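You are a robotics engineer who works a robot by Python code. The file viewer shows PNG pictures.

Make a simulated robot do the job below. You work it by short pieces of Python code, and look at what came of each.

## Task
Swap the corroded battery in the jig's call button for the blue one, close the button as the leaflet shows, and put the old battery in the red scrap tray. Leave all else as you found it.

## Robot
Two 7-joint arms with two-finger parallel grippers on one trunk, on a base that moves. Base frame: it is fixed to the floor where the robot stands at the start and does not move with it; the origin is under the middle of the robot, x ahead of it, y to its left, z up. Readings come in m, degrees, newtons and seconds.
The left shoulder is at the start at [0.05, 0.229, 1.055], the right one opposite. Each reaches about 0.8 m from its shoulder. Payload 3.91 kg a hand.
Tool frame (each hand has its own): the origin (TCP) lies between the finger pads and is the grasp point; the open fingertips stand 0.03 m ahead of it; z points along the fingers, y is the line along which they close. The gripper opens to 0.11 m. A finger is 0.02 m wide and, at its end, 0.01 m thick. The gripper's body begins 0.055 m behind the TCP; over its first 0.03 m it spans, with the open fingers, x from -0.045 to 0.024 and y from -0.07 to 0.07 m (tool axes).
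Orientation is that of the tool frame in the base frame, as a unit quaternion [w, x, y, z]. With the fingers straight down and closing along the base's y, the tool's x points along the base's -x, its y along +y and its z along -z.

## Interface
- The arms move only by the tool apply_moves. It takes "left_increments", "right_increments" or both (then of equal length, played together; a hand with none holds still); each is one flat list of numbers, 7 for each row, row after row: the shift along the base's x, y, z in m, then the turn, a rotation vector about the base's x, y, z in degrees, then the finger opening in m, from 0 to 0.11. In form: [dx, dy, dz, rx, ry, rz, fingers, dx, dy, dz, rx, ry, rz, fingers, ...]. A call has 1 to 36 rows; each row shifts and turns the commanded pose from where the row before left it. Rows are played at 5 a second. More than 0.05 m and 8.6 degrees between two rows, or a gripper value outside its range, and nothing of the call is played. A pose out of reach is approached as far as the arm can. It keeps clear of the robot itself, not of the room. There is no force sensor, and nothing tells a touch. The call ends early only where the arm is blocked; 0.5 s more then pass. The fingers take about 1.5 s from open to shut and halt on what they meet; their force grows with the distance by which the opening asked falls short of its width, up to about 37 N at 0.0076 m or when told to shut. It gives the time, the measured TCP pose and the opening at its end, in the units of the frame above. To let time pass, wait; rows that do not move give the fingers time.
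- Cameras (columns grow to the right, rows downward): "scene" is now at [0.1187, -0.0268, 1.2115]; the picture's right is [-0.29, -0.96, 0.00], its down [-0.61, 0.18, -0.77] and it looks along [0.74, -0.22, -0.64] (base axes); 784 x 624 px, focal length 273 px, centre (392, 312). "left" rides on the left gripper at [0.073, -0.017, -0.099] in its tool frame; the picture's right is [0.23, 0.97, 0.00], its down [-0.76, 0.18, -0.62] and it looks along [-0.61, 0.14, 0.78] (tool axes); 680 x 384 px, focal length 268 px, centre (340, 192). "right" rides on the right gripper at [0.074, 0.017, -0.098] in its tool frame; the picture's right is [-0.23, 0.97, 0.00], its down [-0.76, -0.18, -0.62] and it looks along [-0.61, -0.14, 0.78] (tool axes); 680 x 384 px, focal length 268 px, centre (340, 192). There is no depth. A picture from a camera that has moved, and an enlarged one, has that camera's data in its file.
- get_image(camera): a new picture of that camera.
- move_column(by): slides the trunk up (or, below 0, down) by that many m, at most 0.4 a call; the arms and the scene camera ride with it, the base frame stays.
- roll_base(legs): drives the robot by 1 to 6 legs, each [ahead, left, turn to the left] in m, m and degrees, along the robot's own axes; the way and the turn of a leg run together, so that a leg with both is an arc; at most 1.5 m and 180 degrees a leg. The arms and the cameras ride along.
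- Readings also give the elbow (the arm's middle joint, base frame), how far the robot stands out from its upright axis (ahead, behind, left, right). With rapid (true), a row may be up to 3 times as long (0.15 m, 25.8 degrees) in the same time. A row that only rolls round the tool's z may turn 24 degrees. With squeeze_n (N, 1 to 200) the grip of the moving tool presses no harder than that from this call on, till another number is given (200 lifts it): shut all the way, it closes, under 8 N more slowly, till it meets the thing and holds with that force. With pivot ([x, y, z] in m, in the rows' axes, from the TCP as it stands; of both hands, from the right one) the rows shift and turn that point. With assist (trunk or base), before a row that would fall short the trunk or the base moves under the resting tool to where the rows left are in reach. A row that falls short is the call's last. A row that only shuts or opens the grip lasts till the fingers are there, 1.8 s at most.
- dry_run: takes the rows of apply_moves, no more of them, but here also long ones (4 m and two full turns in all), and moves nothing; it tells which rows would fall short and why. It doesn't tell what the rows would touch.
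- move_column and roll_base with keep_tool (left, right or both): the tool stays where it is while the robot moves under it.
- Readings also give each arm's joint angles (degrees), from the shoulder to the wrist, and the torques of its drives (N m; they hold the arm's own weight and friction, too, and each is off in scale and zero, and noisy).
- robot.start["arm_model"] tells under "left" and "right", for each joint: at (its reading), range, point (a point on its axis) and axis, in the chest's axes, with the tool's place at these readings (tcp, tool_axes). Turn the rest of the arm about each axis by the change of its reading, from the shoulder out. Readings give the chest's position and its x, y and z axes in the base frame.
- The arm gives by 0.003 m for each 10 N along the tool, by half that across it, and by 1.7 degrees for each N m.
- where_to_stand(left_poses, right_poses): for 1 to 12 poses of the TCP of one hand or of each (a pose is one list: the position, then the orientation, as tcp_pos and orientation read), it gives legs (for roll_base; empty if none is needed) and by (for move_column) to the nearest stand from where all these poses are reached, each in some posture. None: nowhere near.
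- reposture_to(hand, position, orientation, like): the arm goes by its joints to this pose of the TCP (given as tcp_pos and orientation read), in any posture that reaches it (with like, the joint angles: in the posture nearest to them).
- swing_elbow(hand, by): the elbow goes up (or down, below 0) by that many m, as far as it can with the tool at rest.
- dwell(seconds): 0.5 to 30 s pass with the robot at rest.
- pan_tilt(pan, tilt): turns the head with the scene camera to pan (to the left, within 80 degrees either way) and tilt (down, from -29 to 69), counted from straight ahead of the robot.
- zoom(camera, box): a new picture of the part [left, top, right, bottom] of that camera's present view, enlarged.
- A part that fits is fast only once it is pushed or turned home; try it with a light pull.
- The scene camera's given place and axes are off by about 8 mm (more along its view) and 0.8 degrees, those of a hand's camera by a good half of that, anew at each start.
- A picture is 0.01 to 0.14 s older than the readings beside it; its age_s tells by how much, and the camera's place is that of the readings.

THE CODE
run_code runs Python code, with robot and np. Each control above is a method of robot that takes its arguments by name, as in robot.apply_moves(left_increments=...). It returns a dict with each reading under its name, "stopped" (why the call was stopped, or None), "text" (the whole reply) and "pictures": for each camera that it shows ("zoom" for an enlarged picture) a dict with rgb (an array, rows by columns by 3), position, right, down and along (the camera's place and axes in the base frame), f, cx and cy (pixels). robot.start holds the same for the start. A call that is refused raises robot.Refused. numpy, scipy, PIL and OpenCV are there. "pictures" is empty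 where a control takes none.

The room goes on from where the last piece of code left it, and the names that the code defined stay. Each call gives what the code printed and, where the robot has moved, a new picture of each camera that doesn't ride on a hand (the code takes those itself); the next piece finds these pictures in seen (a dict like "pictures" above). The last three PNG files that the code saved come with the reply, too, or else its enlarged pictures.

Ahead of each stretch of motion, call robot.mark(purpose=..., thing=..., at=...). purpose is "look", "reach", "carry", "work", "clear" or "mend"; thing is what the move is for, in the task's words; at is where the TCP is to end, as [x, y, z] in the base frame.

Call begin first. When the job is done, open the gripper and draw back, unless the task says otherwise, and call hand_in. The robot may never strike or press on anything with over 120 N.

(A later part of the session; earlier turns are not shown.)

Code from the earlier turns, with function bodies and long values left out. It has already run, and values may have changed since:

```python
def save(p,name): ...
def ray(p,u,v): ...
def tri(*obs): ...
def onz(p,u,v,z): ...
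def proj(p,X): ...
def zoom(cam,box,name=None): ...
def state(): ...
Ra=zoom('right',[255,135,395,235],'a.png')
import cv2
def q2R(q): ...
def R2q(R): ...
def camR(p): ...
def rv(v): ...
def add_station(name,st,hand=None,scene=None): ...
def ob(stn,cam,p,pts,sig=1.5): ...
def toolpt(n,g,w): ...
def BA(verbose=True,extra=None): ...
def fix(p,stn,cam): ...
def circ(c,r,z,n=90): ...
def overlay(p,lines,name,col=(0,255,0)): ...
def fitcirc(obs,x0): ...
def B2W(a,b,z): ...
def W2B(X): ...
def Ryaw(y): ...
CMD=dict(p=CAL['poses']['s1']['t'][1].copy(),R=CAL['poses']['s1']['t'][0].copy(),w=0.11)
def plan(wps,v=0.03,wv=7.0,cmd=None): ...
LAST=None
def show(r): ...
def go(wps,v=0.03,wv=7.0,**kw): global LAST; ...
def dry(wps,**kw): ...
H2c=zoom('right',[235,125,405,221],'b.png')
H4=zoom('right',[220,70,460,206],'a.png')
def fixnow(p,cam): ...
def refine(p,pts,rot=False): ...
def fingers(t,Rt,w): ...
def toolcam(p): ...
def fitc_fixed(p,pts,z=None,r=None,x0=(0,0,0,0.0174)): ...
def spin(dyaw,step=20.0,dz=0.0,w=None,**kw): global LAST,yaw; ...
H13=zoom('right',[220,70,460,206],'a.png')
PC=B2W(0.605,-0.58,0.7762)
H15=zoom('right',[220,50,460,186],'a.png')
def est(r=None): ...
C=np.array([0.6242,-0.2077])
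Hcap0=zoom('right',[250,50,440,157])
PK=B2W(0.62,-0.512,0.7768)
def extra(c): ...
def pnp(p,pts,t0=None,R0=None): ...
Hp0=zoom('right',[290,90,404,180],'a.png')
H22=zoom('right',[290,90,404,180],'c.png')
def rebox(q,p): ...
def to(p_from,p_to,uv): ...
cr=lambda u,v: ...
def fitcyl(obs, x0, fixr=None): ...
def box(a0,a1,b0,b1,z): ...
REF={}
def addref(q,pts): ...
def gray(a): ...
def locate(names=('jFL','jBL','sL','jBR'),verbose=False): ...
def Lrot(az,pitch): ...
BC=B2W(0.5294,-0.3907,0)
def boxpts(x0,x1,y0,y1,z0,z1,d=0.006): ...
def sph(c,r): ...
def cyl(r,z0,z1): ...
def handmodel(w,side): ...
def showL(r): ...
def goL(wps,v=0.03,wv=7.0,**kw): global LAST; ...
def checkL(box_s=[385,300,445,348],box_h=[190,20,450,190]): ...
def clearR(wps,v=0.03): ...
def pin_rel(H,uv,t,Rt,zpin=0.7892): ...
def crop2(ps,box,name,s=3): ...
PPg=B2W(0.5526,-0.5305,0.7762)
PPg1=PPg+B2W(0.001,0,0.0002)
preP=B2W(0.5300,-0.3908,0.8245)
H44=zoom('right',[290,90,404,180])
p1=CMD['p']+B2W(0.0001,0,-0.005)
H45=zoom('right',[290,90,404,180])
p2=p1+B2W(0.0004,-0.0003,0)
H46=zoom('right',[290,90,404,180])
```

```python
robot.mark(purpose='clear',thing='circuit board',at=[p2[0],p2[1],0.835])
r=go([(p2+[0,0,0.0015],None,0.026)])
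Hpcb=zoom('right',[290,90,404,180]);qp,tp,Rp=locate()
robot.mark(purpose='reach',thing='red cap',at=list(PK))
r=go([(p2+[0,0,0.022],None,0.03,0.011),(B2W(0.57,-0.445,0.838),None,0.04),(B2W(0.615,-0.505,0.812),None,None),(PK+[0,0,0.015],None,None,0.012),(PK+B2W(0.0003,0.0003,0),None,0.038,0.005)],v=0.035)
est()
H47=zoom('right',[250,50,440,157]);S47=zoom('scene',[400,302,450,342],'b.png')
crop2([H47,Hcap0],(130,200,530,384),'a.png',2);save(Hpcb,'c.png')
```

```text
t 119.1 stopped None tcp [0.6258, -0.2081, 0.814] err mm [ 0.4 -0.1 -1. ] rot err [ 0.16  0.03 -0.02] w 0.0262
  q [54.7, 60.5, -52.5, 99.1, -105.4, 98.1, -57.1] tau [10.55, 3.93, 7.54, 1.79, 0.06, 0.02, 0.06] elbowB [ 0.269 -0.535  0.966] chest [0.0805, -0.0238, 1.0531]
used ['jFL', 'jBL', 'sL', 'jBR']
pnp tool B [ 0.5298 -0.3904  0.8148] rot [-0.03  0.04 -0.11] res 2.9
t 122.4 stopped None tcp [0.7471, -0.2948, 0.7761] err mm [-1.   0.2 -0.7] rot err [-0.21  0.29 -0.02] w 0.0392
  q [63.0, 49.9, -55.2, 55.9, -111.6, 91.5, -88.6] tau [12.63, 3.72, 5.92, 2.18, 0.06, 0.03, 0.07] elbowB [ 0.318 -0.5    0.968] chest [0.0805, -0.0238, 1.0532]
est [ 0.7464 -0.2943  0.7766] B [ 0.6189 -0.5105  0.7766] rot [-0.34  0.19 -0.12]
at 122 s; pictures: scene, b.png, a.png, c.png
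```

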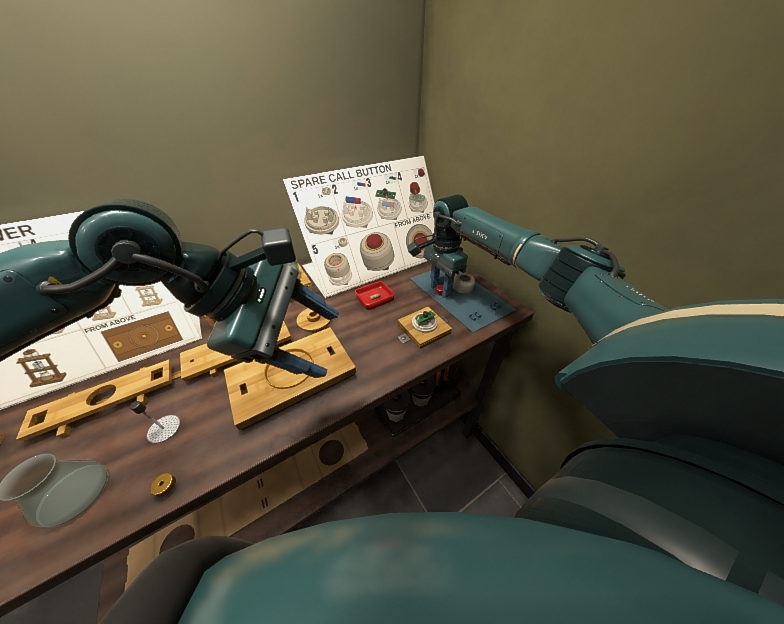

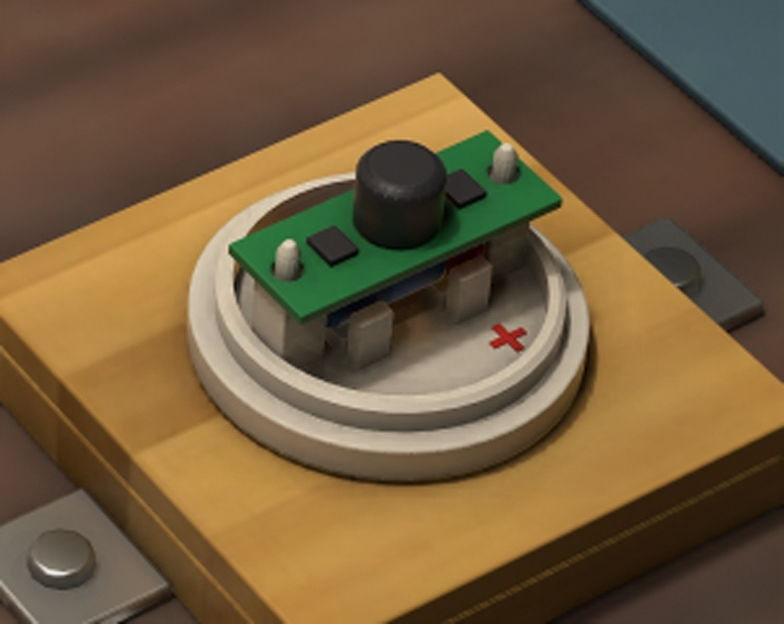

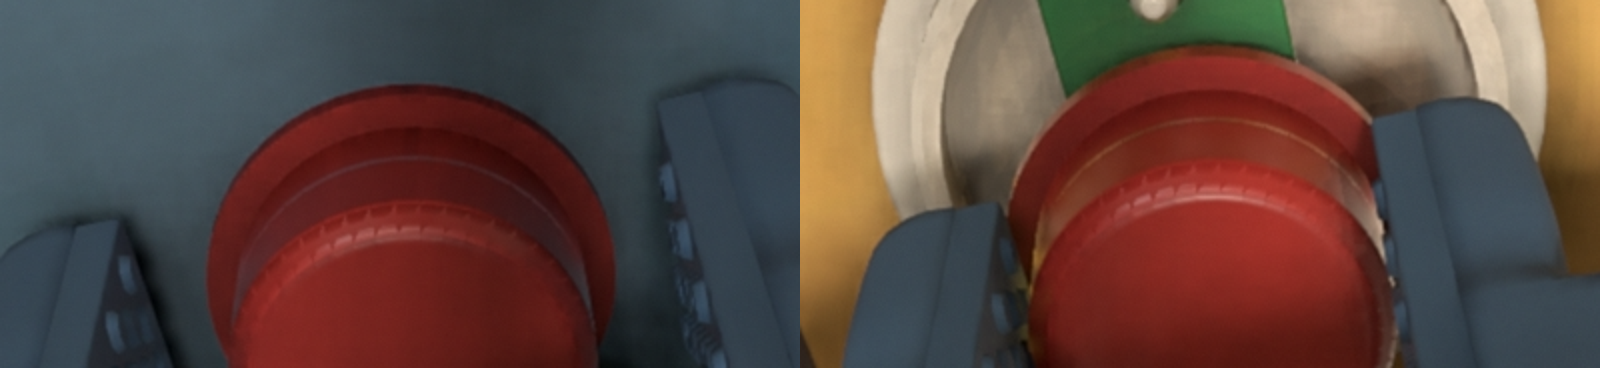

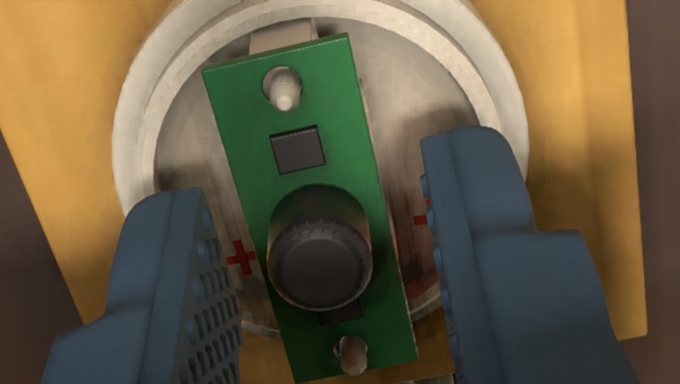

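```python
PK1=CMD['p']+B2W(0.0003,-0.002,0.0008)
r=go([(PK1,None,0.032),(None,None,0.0)],squeeze_n=12)
te,_=est()
H48=zoom('right',[250,50,440,157])
kb=fitc_fixed(rebox(qp,Hpcb),[(316,184),(275,207),(360,203)],z=0.7838,r=0.0065,x0=(*C,0.7838,0.0065));KN=kb[0][:3];print('knob',W2B(KN),kb[1])
preK=B2W(W2B(KN)[0]+0.0005,W2B(KN)[1],0.8335)
robot.mark(purpose='carry',thing='red cap',at=[preK[0],preK[1],0.824])
r=go([(PK1+[0,0,0.014],None,None,0.007),(B2W(0.607,-0.495,0.83),None,None),(B2W(0.57,-0.445,0.85),None,None),(B2W(0.534,-0.396,0.848),None,None),(preK+[0,0,0.005],None,None,0.012),(preK,None,None,0.0025)],v=0.032)
q,t,Rt=locate()
H49=zoom('right',[250,50,440,157],'a.png');H49z=zoom('right',[295,95,400,185],'c.png');S49=zoom('scene',[400,302,450,342],'b.png')
```

```text
t 123.9 stopped None tcp [0.7484, -0.2954, 0.7777] err mm [-0.6  1.4  0.1] rot err [ 0.09 -0.07  0.07] w 0.0262
  q [62.9, 50.2, -55.1, 56.1, -111.5, 91.2, -88.8] tau [12.83, 3.76, 5.9, 2.26, 0.05, 0.02, 0.06] elbowB [ 0.318 -0.5    0.968] chest [0.0805, -0.0238, 1.0532]
est [ 0.7478 -0.2956  0.7778] B [ 0.6199 -0.5123  0.7778] rot [-0.01 -0.06 -0.08]
knob [ 0.5287 -0.3905  0.7838] 0.0
t 126.6 stopped None tcp [0.6235, -0.2073, 0.8326] err mm [-0.5  0.6 -0.9] rot err [-0.07 -0.09  0.07] w 0.0262
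  q [57.0, 61.1, -52.5, 100.2, -104.0, 100.1, -56.4] tau [10.08, 3.84, 7.39, 1.3, 0.04, -0.01, -0.01] elbowB [ 0.272 -0.538  0.974] chest [0.0805, -0.0238, 1.0532]
used ['jFL', 'jBL', 'sL', 'jBR']
pnp tool B [ 0.5278 -0.3894  0.8332] rot [-0.13 -0.11 -0.09] res 1.3
at 127 s; pictures: scene, a.png, c.png, b.png
```

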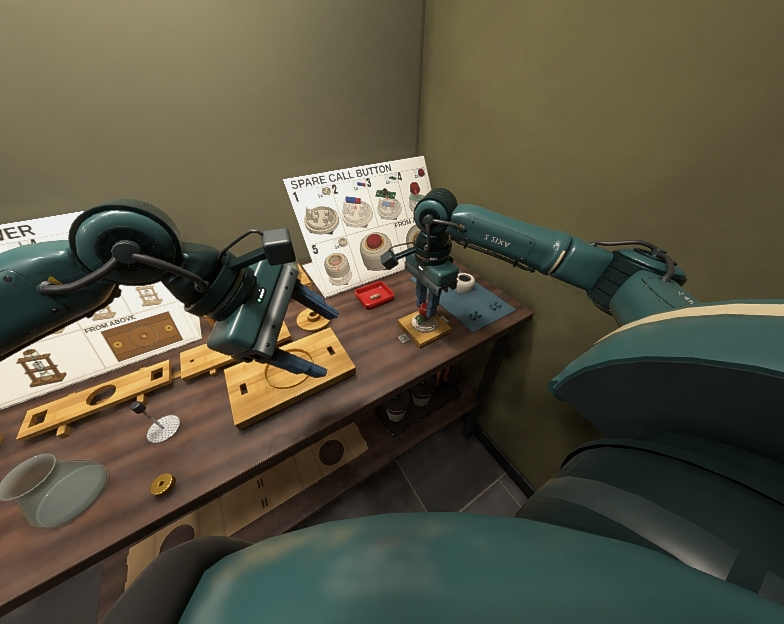

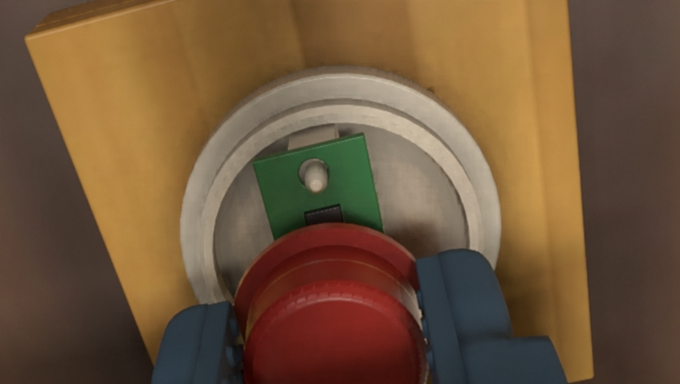

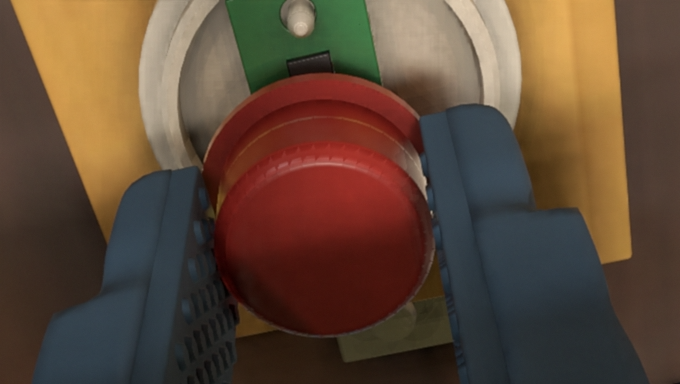

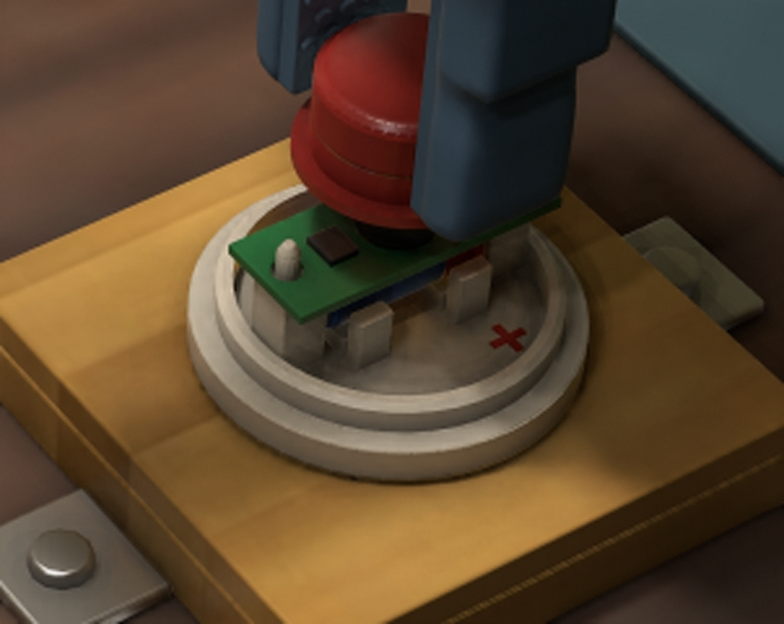

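```python
_,t0,_=pnp(Hcap0,[('jFL',(0,46)),('pinL',(306,204)),('bFL',(243,178)),('bBL',(361,149))])
_,t1,_=pnp(H49,[('jFL',(25,38)),('jBR',(594,376))])
goal=W2B(t0)+np.array([-0.0005,0.0004,0])
d=goal-W2B(t);print(goal,d)
p1=CMD['p']+B2W(d[0],d[1],0)+[0,0,-0.003]
p2=p1.copy();p2[2]=0.8285
r=go([(p1,None,None,0.002),(p2,None,None,0.001)])
q,t,Rt=locate();print(goal-W2B(t))
H50=zoom('right',[250,50,440,157],'a.png');S50=zoom('scene',[400,302,450,342],'b.png')
```

```text
pnp tool B [ 0.5292 -0.3908  0.8245] rot [-0.01 -0.08 -0.27] res 2.4
pnp tool B [ 0.5278 -0.3891  0.8339] rot [-0.13 -0.13 -0.13] res 0.9
[ 0.5287 -0.3904  0.8245] [ 0.0009 -0.001  -0.0086]
t 127.7 stopped None tcp [0.6238, -0.2088, 0.828] err mm [-1.4 -0.3 -0.5] rot err [ 0.09 -0.07  0.07] w 0.0262
  q [56.5, 61.1, -52.7, 99.9, -104.3, 99.4, -56.7] tau [9.92, 4.11, 7.32, 1.5, 0.0, -0.03, 0.05] elbowB [ 0.27  -0.538  0.974] chest [0.0805, -0.0238, 1.0532]
used ['jFL', 'jBL', 'sL', 'jBR']
pnp tool B [ 0.5285 -0.3904  0.8279] rot [-0.02 -0.12 -0.08] res 0.6
[ 0.0002  0.0001 -0.0034]
at 128 s; pictures: scene, a.png, b.png
```

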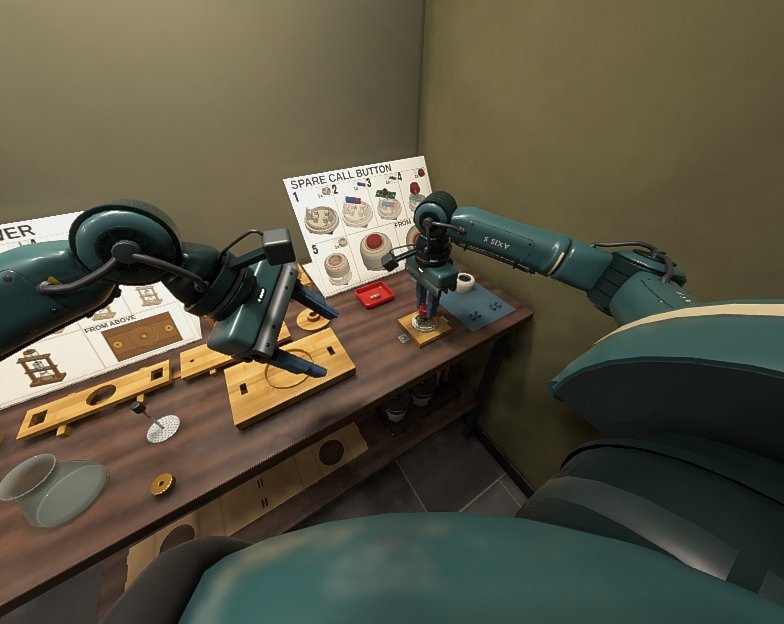

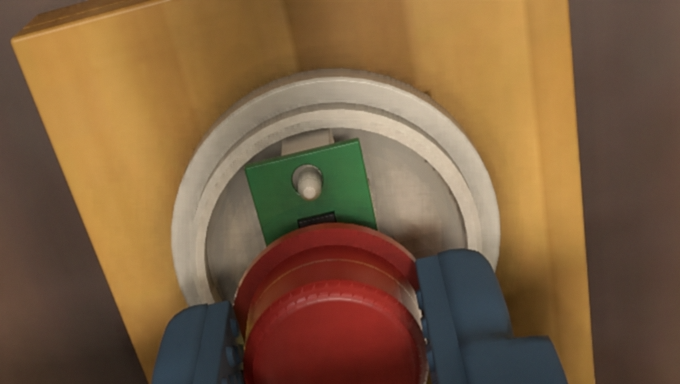

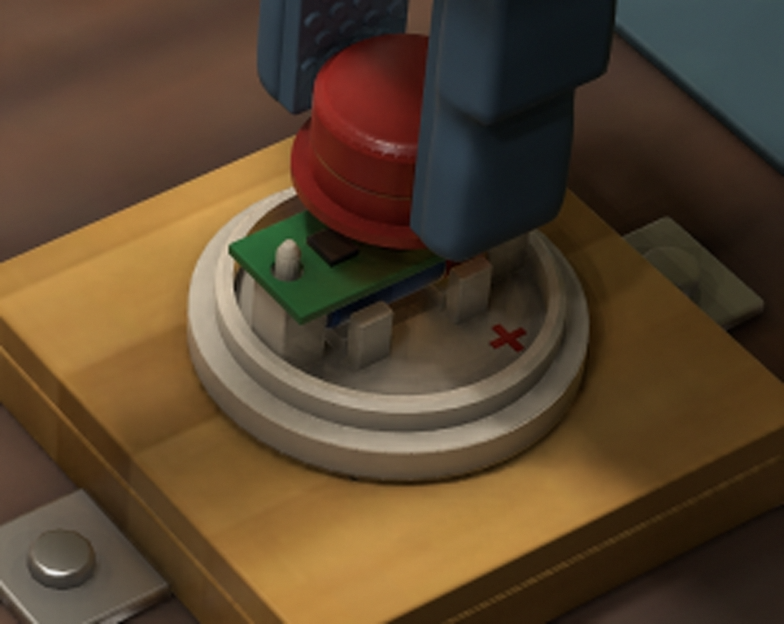

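```python
p3=p2+B2W(0.0003,0,0);p3[2]=0.8238
r=go([(p3,None,None,0.0012)])
q,t,Rt=locate()
H51=zoom('right',[250,50,440,157])
robot.mark(purpose='clear',thing='red cap',at=[p3[0],p3[1],0.845])
r=go([(None,None,0.04)])
H52=zoom('right',[250,50,440,157]);S52=zoom('scene',[395,297,455,345],'b.png')
crop2([H51,H52,Hcap0],(200,100,460,384),'a.png',2)
```

```text
t 128.8 stopped None tcp [0.6244, -0.2082, 0.823] err mm [-1.1  0.2 -0.8] rot err [ 0.09 -0.07  0.07] w 0.0262
  q [56.0, 61.0, -53.0, 99.7, -104.7, 98.7, -56.8] tau [9.92, 3.81, 7.31, 1.58, 0.0, -0.01, 0.05] elbowB [ 0.268 -0.538  0.971] chest [0.0805, -0.0238, 1.0531]
used ['jFL', 'jBL', 'sL', 'jBR']
pnp tool B [ 0.5287 -0.3906  0.8229] rot [-0.04 -0.14 -0.05] res 2.0
t 129.4 stopped None tcp [0.6245, -0.2077, 0.8234] err mm [-1.   0.7 -0.4] rot err [ 0.09 -0.07  0.07] w 0.0404
  q [56.1, 61.0, -52.9, 99.7, -104.6, 98.9, -56.8] tau [10.52, 4.21, 7.47, 1.85, 0.04, 0.05, 0.07] elbowB [ 0.268 -0.538  0.971] chest [0.0805, -0.0238, 1.0532]
at 129 s; pictures: scene, b.png, a.png
```

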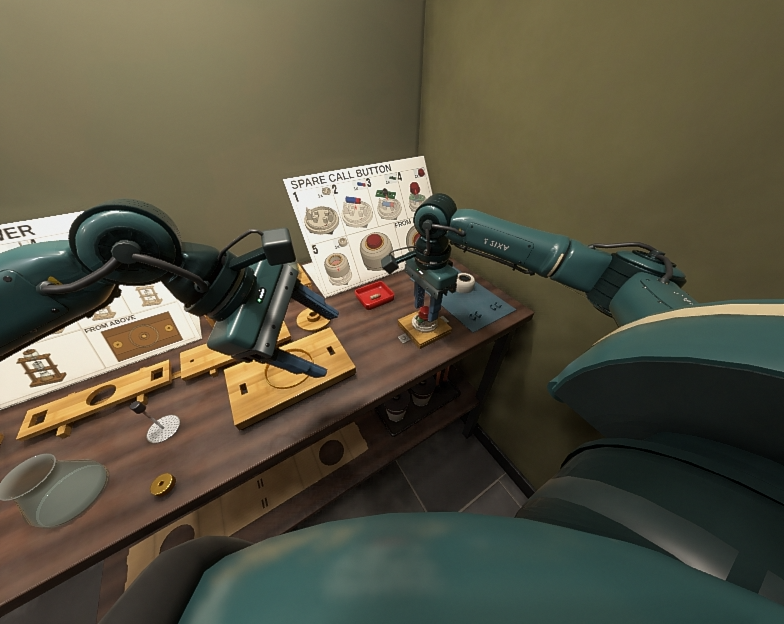

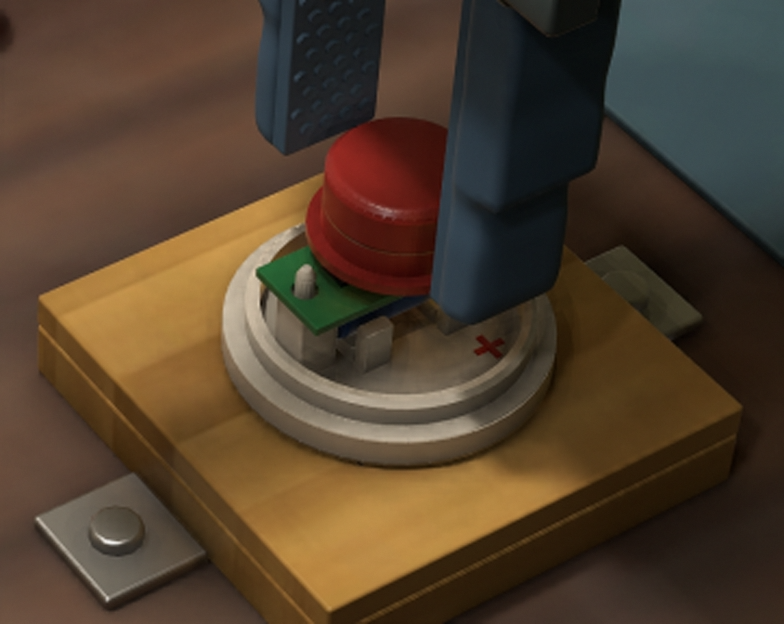

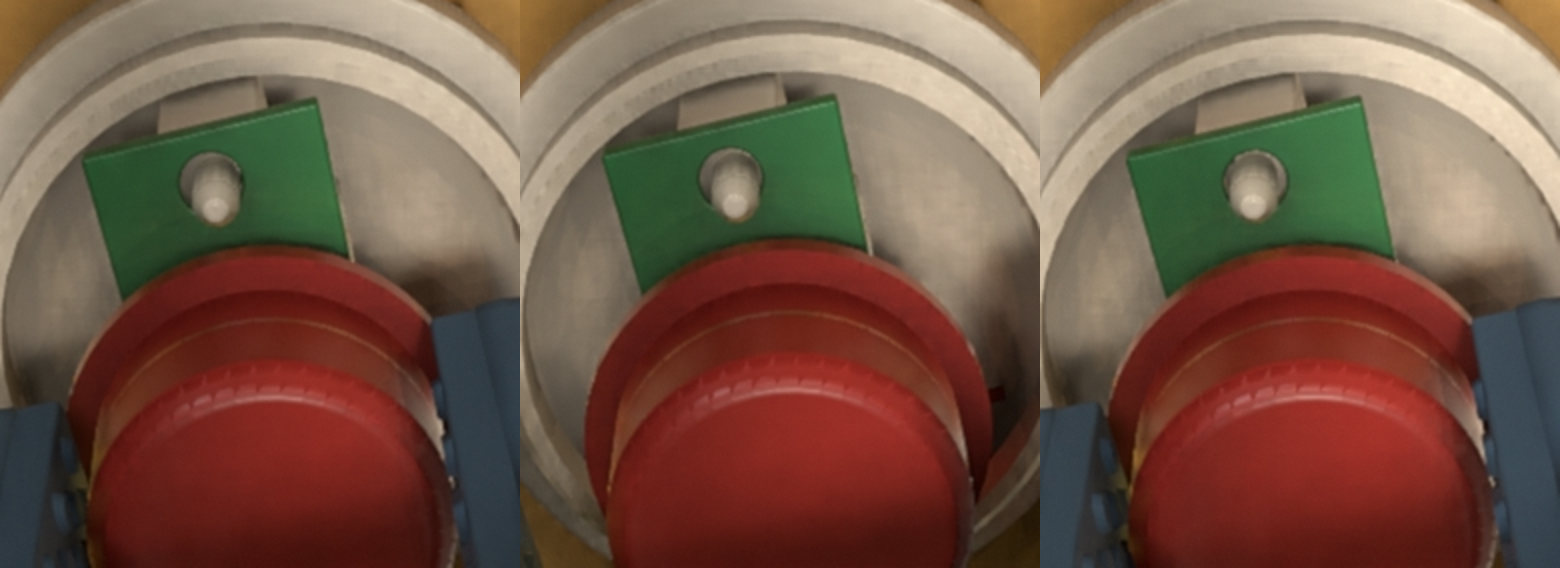

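```python
robot.mark(purpose='reach',thing='cover of the call button',at=list(PC))
r=go([(p3+[0,0,0.022],None,0.046,0.011),(B2W(0.565,-0.48,0.845),None,0.076),(B2W(0.602,-0.572,0.822),None,0.078),(PC+[0,0,0.02],None,None,0.014),(PC+B2W(0,-0.001,0),None,0.072,0.007)],v=0.035)
est()
H53=zoom('right',[220,50,460,186]);S53=zoom('scene',[395,297,455,345],'b.png')
crop2([H53,H15],(120,80,580,384),'a.png',2)
H53b=zoom('right',[220,70,460,206],'c.png')
```

```text
t 132.3 stopped None tcp [0.7545, -0.3659, 0.7764] err mm [-0.4 -0.3  0.2] rot err [-0.19  0.13  0.14] w 0.072
  q [64.2, 52.6, -54.9, 46.3, -110.7, 89.4, -100.2] tau [12.16, 4.39, 5.2, 2.33, 0.07, -0.01, 0.05] elbowB [ 0.315 -0.51   0.978] chest [0.0805, -0.0239, 1.0531]
est [ 0.7538 -0.3653  0.7761] B [ 0.604  -0.5804  0.7761] rot [-0.05  0.07  0.04]
at 132 s; pictures: scene, b.png, a.png, c.png
```

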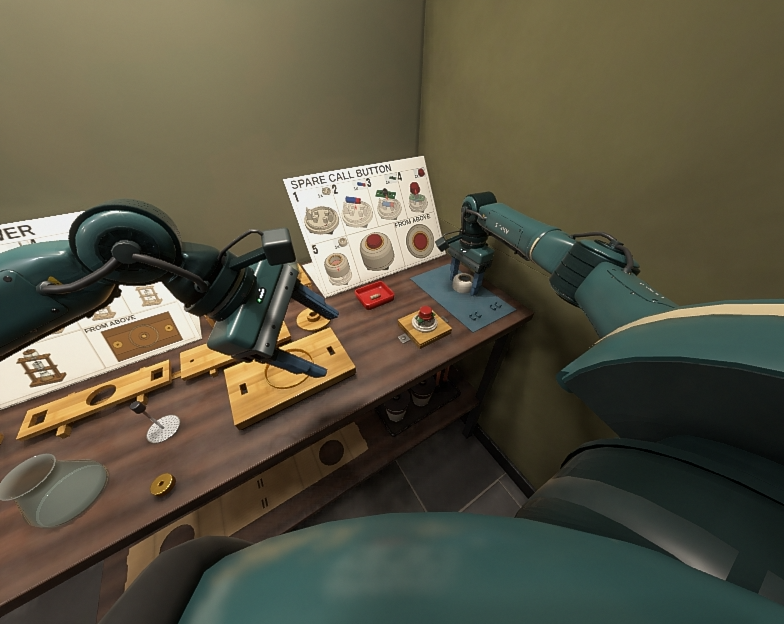

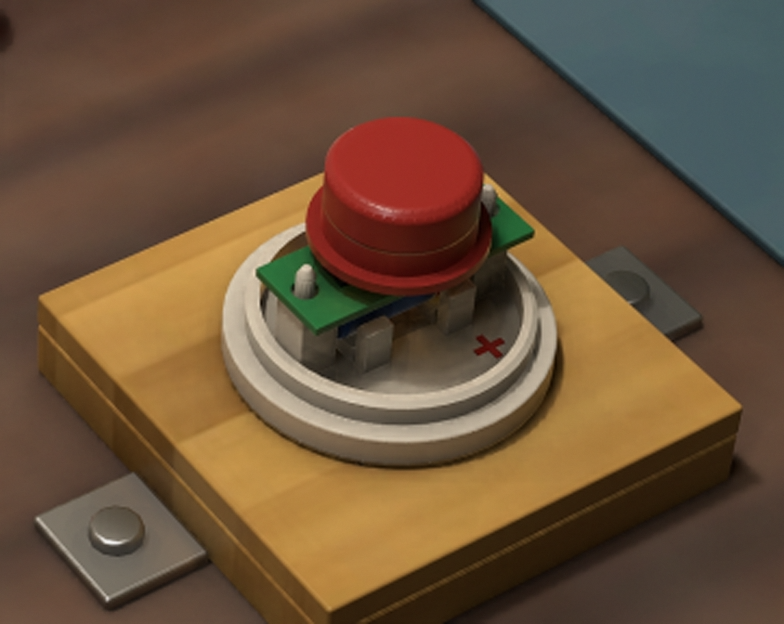

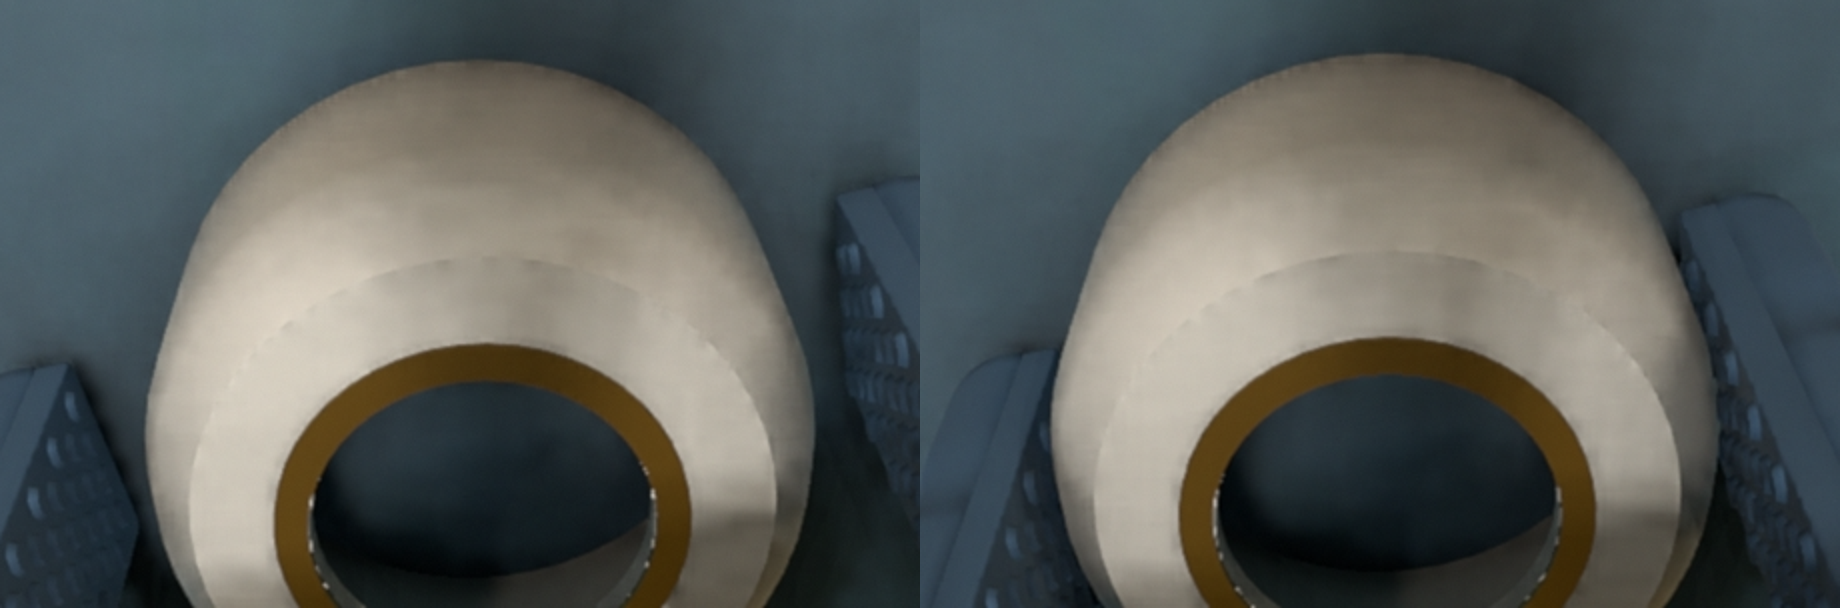

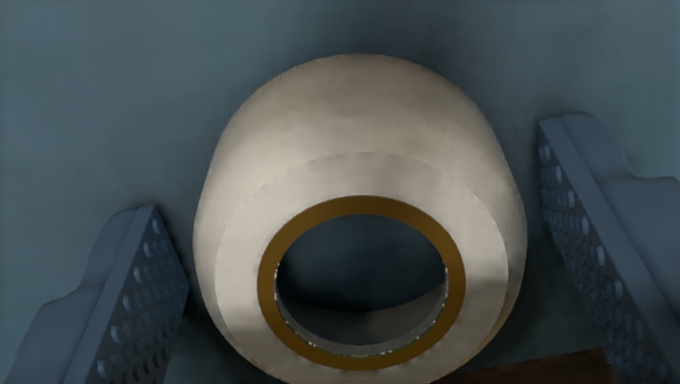

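```python
def ringfit(p):
    rgb=p['rgb'].astype(float);Rr,Gg,Bb=rgb[...,0],rgb[...,1],rgb[...,2]
    m=((Bb<0.42*Rr)&(Gg>0.5*Rr)&(Rr>35)).astype(np.uint8)
    T=toolcam(p);roi=np.zeros_like(m);cv2.fillPoly(roi,[np.array([proj(T,X) for X in circ([0,0],0.0215,0.003)]).astype(np.int32)],1)
    m=cv2.morphologyEx(m*roi,cv2.MORPH_OPEN,np.ones((3,3),np.uint8))
    hull=cv2.convexHull(np.argwhere(m)[:,::-1].astype(np.int32))[:,0,:]+0.5
    return fitc_fixed(T,hull,r=0.0174,x0=(0,0,0.003,0.0174)),fitc_fixed(T,hull,z=0.003)
print(ringfit(H53b),ringfit(H13),ringfit(H4),sep='\n')
cc=ringfit(H53b)[0][0]
print(fitc_fixed(toolcam(H53b),[(361,53),(250,95),(470,95),(225,125)],r=0.029,x0=(0,0,0.034,0.029)))
```

```text
((array([-0.0012,  0.0011,  0.0033,  0.0174]), np.float64(0.21)), (array([-0.001 ,  0.0011,  0.003 ,  0.0174]), np.float64(0.21)))
((array([-0.0006, -0.0001,  0.0038,  0.0174]), np.float64(0.11)), (array([-0.    ,  0.0001,  0.003 ,  0.0173]), np.float64(0.11)))
((array([ 0.0005, -0.0001,  0.0024,  0.0174]), np.float64(0.27)), (array([ 0.0001, -0.0001,  0.003 ,  0.0175]), np.float64(0.27)))
(array([0.0012, 0.0016, 0.0275, 0.029 ]), np.float64(0.0))
at 132 s; pictures: none, as the robot has not moved
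```

```python
PC1=CMD['p']+B2W(0.0012,-0.001,0)
r=go([(PC1,None,0.065),(None,None,0.0)],squeeze_n=25)
H54=zoom('right',[220,70,460,206]);print(ringfit(H54))
preC=np.array([0.6243,-0.2075,0.843])
robot.mark(purpose='carry',thing='cover of the call button',at=[0.6243,-0.2075,0.8028])
wps=[(PC1+[0,0,0.02],None,None,0.01),(B2W(0.595,-0.555,0.835),Ryaw(-52),None),(B2W(0.56,-0.47,0.858),Ryaw(-10),None),(B2W(0.532,-0.397,0.856),Ryaw(28),None),(preC,Ryaw(33),None,0.005)]
dry(wps)
r=go(wps,v=0.03,wv=8);yaw=33
addref(fix(H2c,'s2','h'),['jFR']);addref(fix(Ra,'s1','h'),['jFR','jFL','sL'])
q,t,Rt=locate(('jFL','jFR','sL'),verbose=True)
H55=zoom('right',[220,20,480,206],'a.png');S55=zoom('scene',[395,290,465,346],'b.png')
H55b=zoom('right',[220,70,460,206]);print(ringfit(H55b))
```

```text
t 133.7 stopped None tcp [0.7556, -0.3669, 0.776] err mm [-0.8 -0.7 -0.2] rot err [-0.19  0.13  0.14] w 0.058
  q [64.7, 52.1, -55.0, 45.2, -110.9, 89.3, -100.8] tau [12.42, 4.16, 5.03, 1.99, 0.01, 0.02, 0.02] elbowB [ 0.316 -0.509  0.979] chest [0.0805, -0.0238, 1.0531]
((array([ 0.    , -0.0001,  0.0036,  0.0174]), np.float64(0.16)), (array([ 0.0005, -0.    ,  0.003 ,  0.0173]), np.float64(0.16)))
every row is in reach
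t 138.0 stopped None tcp [0.6248, -0.2065, 0.8408] err mm [ 0.5  1.  -2.2] rot err [-0.11 -0.03  0.24] w 0.058
  q [62.6, 62.3, -58.5, 100.1, -101.2, 98.9, -160.7] tau [9.92, 3.61, 7.37, 1.76, 0.01, -0.03, 0.11] elbowB [ 0.273 -0.54   0.99 ] chest [0.0805, -0.0238, 1.0532]
jFL 0.8 1.9 -1.8
jFR 0.7 3.3 -4.7
sL 0.81 4.9 -4.0
used ['jFL', 'jFR', 'sL']
pnp tool B [ 0.529  -0.388   0.8428] rot [-0.16 -0.16  0.01] res 2.2
((array([ 0.0006, -0.    ,  0.0027,  0.0174]), np.float64(0.36)), (array([ 0.0004, -0.    ,  0.003 ,  0.0174]), np.float64(0.36)))
at 138 s; pictures: scene, a.png, b.png
```

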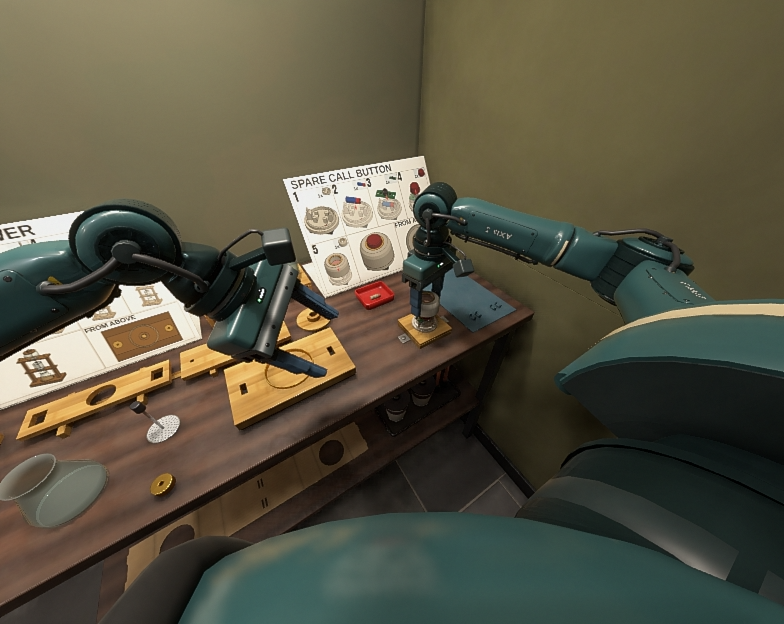

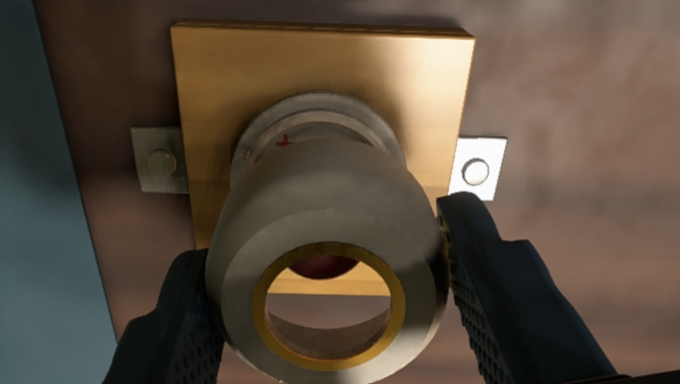

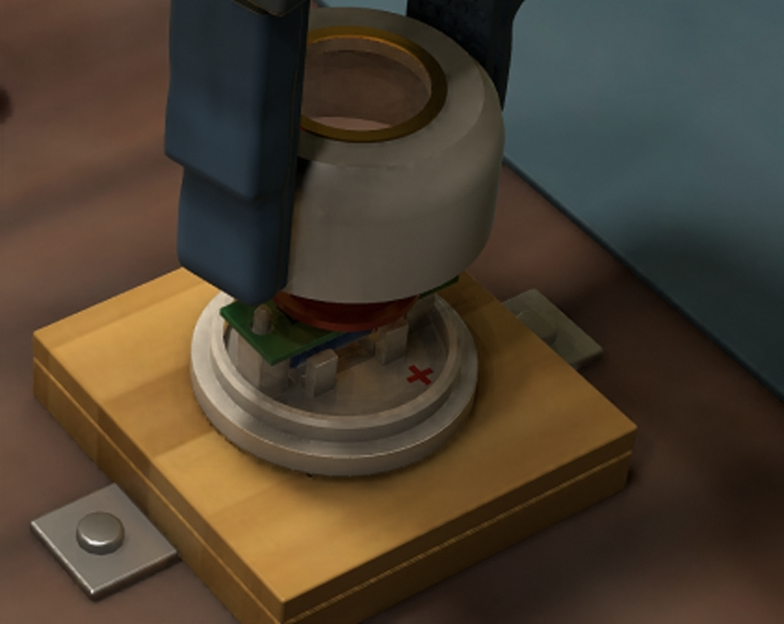

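```python
q,t,Rt=pnp(H55,[('jFR',(170.5,27)),('jFL',(475.5,38)),('sL',(476,173)),('tLf',(508,137)),('tLb',(494,200)),('tRf',(130,127)),('tRb',(141,191))])
fs=refine(fixnow(S55,'s'),dict(jFL=(284,604),jFR=(636,427),jBL=(33,333),sL=(100,529),tLf=(94,595),tLb=(30,523),tRf=(602,351)))
cen=t+Rt@np.array([0.0003,0,0.003])
rg=fitc_fixed(fs,[(447,85),(372,141),(366,26),(425,120),(420,42),(320,134)],r=0.0174,x0=(*cen,0.0174));print('scene ring',W2B(rg[0][:3]),rg[1],'hand',W2B(cen))
rg2=fitc_fixed(fs,[(447,85),(372,141),(366,26),(425,120),(420,42),(320,134)],z=cen[2],x0=(*cen,0.0174));print('scene ring fixed z',W2B(rg2[0][:3]),rg2)
rim=fitc_fixed(fs,[(335,455),(191,358),(478,365),(250,436),(420,437)],z=0.7648,x0=(*C,0.7648,0.029));print('rim',W2B(rim[0][:3]),rim)
rimh=fitc_fixed(q,[(318,98),(232,170),(405,165),(260,115),(378,118)],z=0.7648,x0=(*C,0.7648,0.029));print('rim hand',W2B(rimh[0][:3]),rimh)
overlay(fs,[circ(cen[:2],0.0174,cen[2]),circ(cen[:2],0.029,cen[2]-0.0315),circ(BC[:2],0.029,0.7648)],'b.png')
overlay(q,[circ(BC[:2],0.029,0.7648),circ(BC[:2],0.025,0.7708)],'a.png')
```

```text
pnp tool B [ 0.529  -0.388   0.8422] rot [-0.15 -0.15 -0.04] res 1.2
refine mm [0.07 0.17 0.07] [ 0.01  0.02 -0.03] res px 1.5
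scene ring [ 0.5235 -0.3835  0.8451] 0.53 hand [ 0.5287 -0.3881  0.8392]
scene ring fixed z [ 0.5291 -0.3884  0.8392] (array([ 0.6232, -0.2059,  0.8392,  0.0177]), np.float64(0.54))
rim [ 0.5307 -0.3911  0.7648] (array([ 0.6256, -0.208 ,  0.7648,  0.0296]), np.float64(0.73))
rim hand [ 0.5299 -0.3905  0.7648] (array([ 0.6247, -0.2076,  0.7648,  0.0293]), np.float64(0.59))
at 138 s; pictures: b.png, a.png
```

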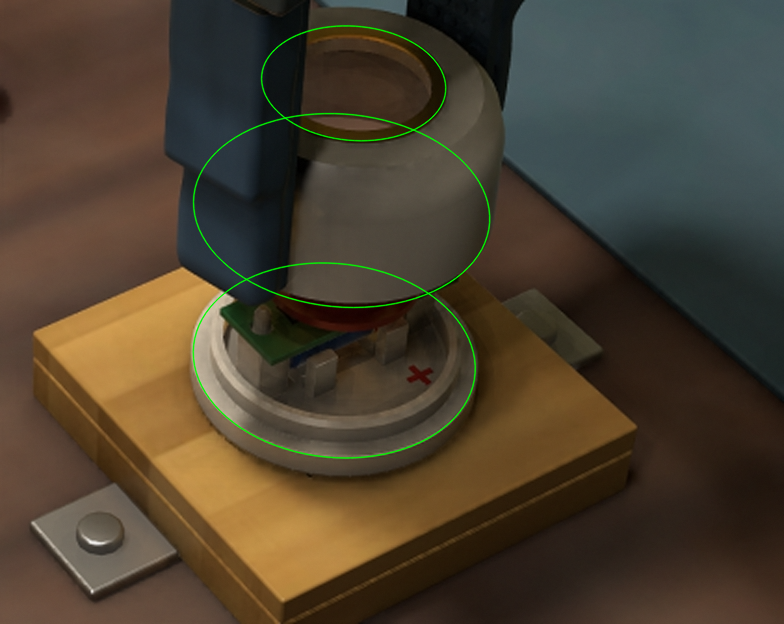

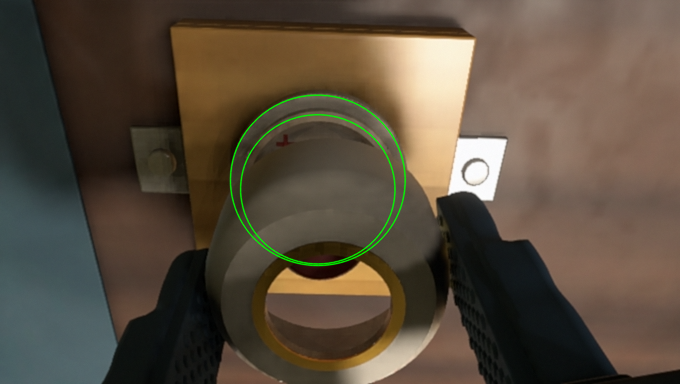

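```python
for n in ('jFL','jFR','sL'): REF[n].append(rebox(q,zoom('right',[265,15,435,111]) if n!='sL' else zoom('right',[330,50,500,146])))
REF['jFL'][-1]=rebox(q,zoom('right',[330,0,500,96]));REF['jFR'][-1]=rebox(q,zoom('right',[170,0,340,96]))
p1=CMD['p']+B2W(0.0005,-0.0023,0);p2=p1.copy();p2[2]=0.8235
r=go([(p1+[0,0,-0.004],None,None,0.005),(p2,None,None,0.004)])
q,t,Rt=locate(('jFL','jFR','sL'),verbose=True)
print('cover centre',W2B(t+Rt@np.array([0.0003,0,0.034])).round(4))
H56=zoom('right',[220,20,480,206],'a.png');S56=zoom('scene',[395,290,465,346],'b.png')
```

```text
t 139.5 stopped None tcp [0.6242, -0.2084, 0.8218] err mm [-1.3  1.1 -1.7] rot err [-0.11 -0.03 -0.01] w 0.058
  q [60.6, 62.4, -59.3, 99.5, -102.5, 96.2, -161.3] tau [9.91, 4.08, 7.33, 1.7, 0.0, -0.02, 0.01] elbowB [ 0.271 -0.543  0.983] chest [0.0805, -0.0238, 1.0532]
jFL 0.98 12.3 2.5
jFR 0.96 9.5 2.9
sL 0.97 10.3 3.7
used ['jFL', 'jFR', 'sL']
pnp tool B [ 0.5292 -0.3909  0.823 ] rot [ 0.01 -0.2  -0.1 ] res 0.7
cover centre [ 0.529 -0.391  0.789]
at 139 s; pictures: scene, a.png, b.png
```

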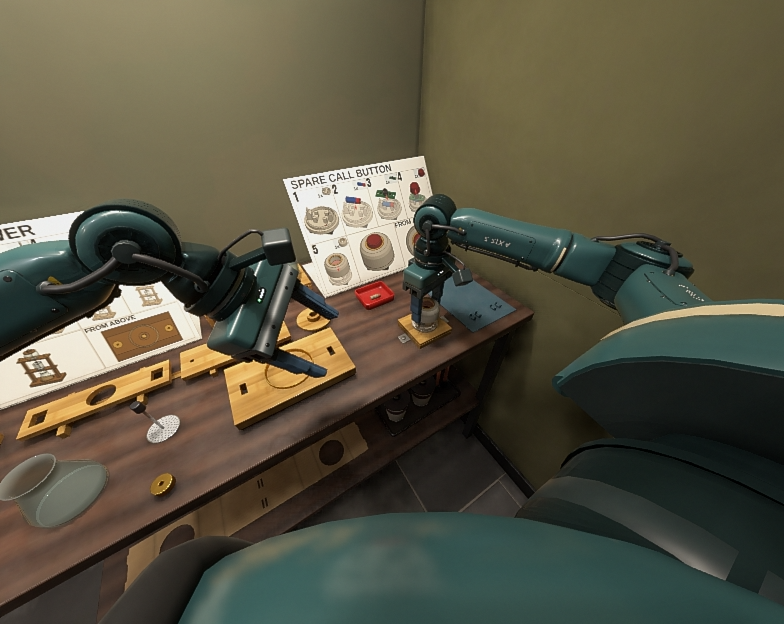

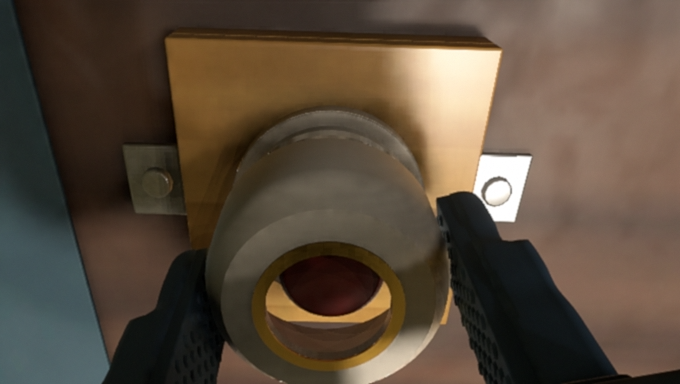

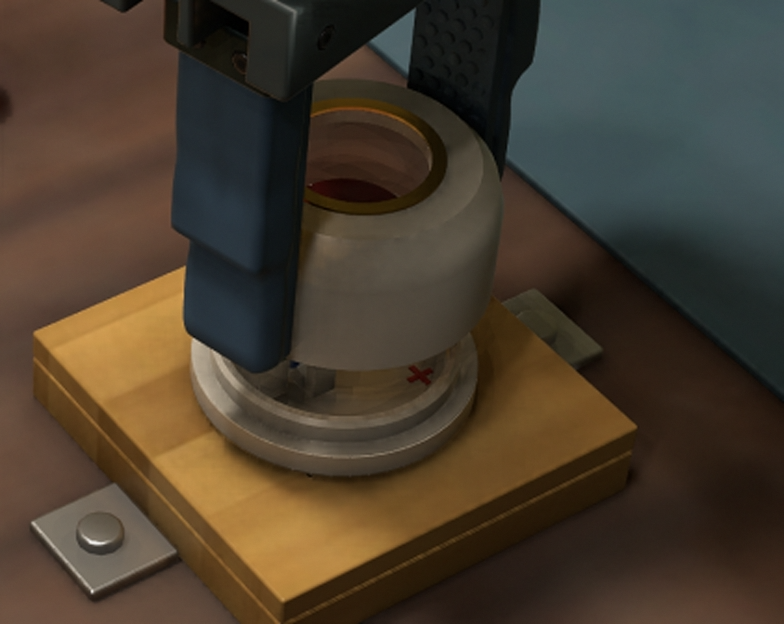

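```python
p3=p2+B2W(0.0003,0.0003,0);p3[2]=0.811
r=go([(p3,None,None,0.0021)])
q,t,Rt=locate(('jFL','jFR','sL'))
if t[2]<0.8122:
    p4=p3+B2W(0.5296-W2B(t)[0],-0.3906-W2B(t)[1],0)*0.7;p4[2]=0.8025
    r=go([(p4,None,None,0.0015)])
    q,t,Rt=locate(('jFL','jFR','sL'))
H57=zoom('right',[220,70,460,206],'a.png');S57=zoom('scene',[395,300,455,348],'b.png')
```

```text
t 140.9 stopped None tcp [0.6241, -0.2078, 0.8094] err mm [-1.6  1.4 -1.6] rot err [-0.11 -0.03 -0.01] w 0.058
  q [59.4, 62.1, -59.9, 99.0, -103.3, 94.6, -161.5] tau [9.98, 3.62, 7.53, 1.53, 0.0, -0.02, 0.04] elbowB [ 0.272 -0.54   0.982] chest [0.0805, -0.0238, 1.0531]
used ['jFL', 'jFR', 'sL']
pnp tool B [ 0.5298 -0.3905  0.8105] rot [-0.01 -0.15 -0.08] res 0.5
t 142.3 stopped None tcp [0.6255, -0.2074, 0.8027] err mm [-0.1  1.9  0.2] rot err [-0.11 -0.03 -0.01] w 0.058
  q [58.7, 62.1, -60.2, 98.8, -103.8, 93.7, -161.6] tau [9.0, 3.36, 6.8, 1.31, -0.09, -0.05, 0.13] elbowB [ 0.269 -0.54   0.978] chest [0.0803, -0.0237, 1.0532]
used ['jFL', 'jFR', 'sL']
pnp tool B [ 0.5297 -0.3903  0.8035] rot [-0.16 -0.11 -0.11] res 0.3
at 142 s; pictures: scene, a.png, b.png
```

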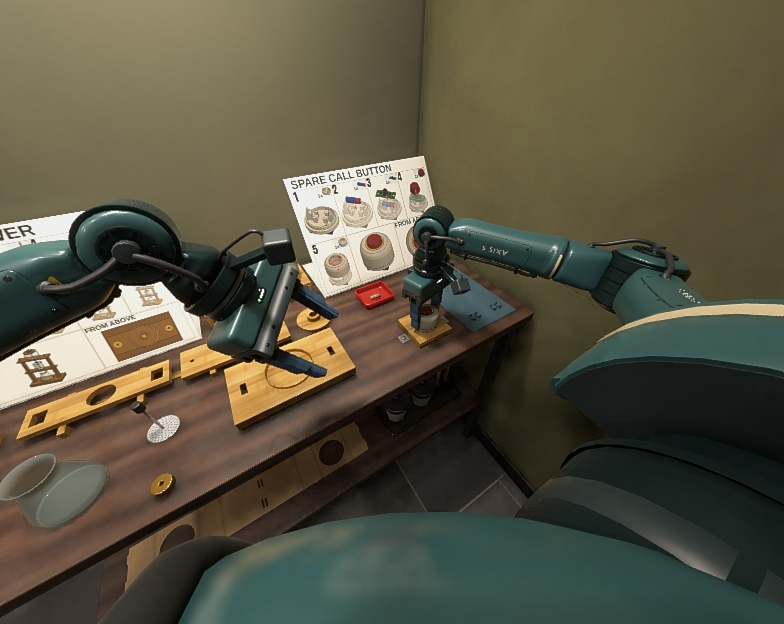

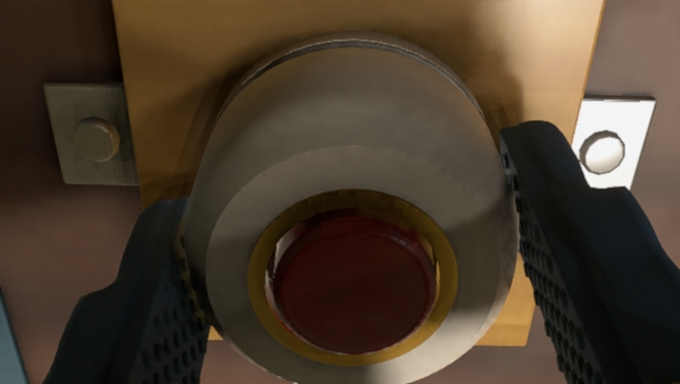

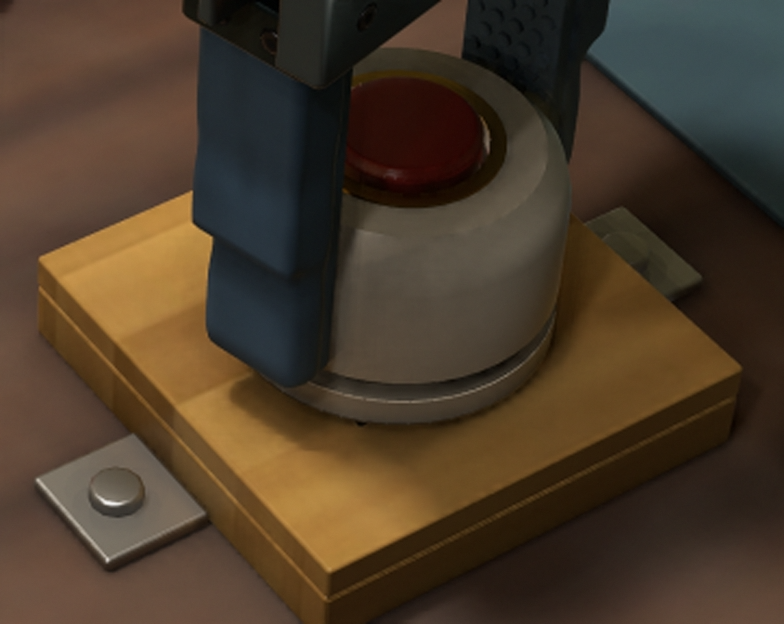

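```python
def spin2(dyaw,target,step=12.0,w=None,**kw):
    global yaw,LAST
    n=int(np.ceil(abs(dyaw)/step));w=CMD['w'] if w is None else w;d=np.array(target)-CMD['p']
    m=min(n,8)
    rows=[[d[0]/m*(i<m),d[1]/m*(i<m),d[2]/n,0,0,dyaw/n,w] for i in range(n)]
    r=robot.apply_moves(right_increments=[float(x) for row in rows for x in row],**kw)
    yaw+=dyaw;CMD['R']=Ryaw(yaw);CMD['p']=np.array(target,float);CMD['w']=w;LAST=r;show(r)
    if r['stopped']: print(r['text'])
    return r
print(W2B(CMD['p']))
robot.mark(purpose='work',thing='cover of the call button',at=list(B2W(0.5295,-0.3907,0.7985)))
r=spin2(-105,B2W(0.5295,-0.3907,0.8013),step=9)
H58=zoom('right',[220,70,460,206],'a.png');S58=zoom('scene',[395,300,455,348],'b.png')
```

```text
[ 0.5303 -0.3923  0.8025]
t 145.1 stopped None tcp [0.6233, -0.2072, 0.8023] err mm [-1.   0.8  1. ] rot err [-0.25  0.04  0.3 ] w 0.058
  q [54.2, 60.5, -54.0, 98.9, -106.3, 96.4, -57.4] tau [8.44, 3.11, 6.11, 2.35, 0.27, -0.19, 0.13] elbowB [ 0.272 -0.536  0.964] chest [0.0802, -0.0239, 1.0532]
at 145 s; pictures: scene, a.png, b.png
```

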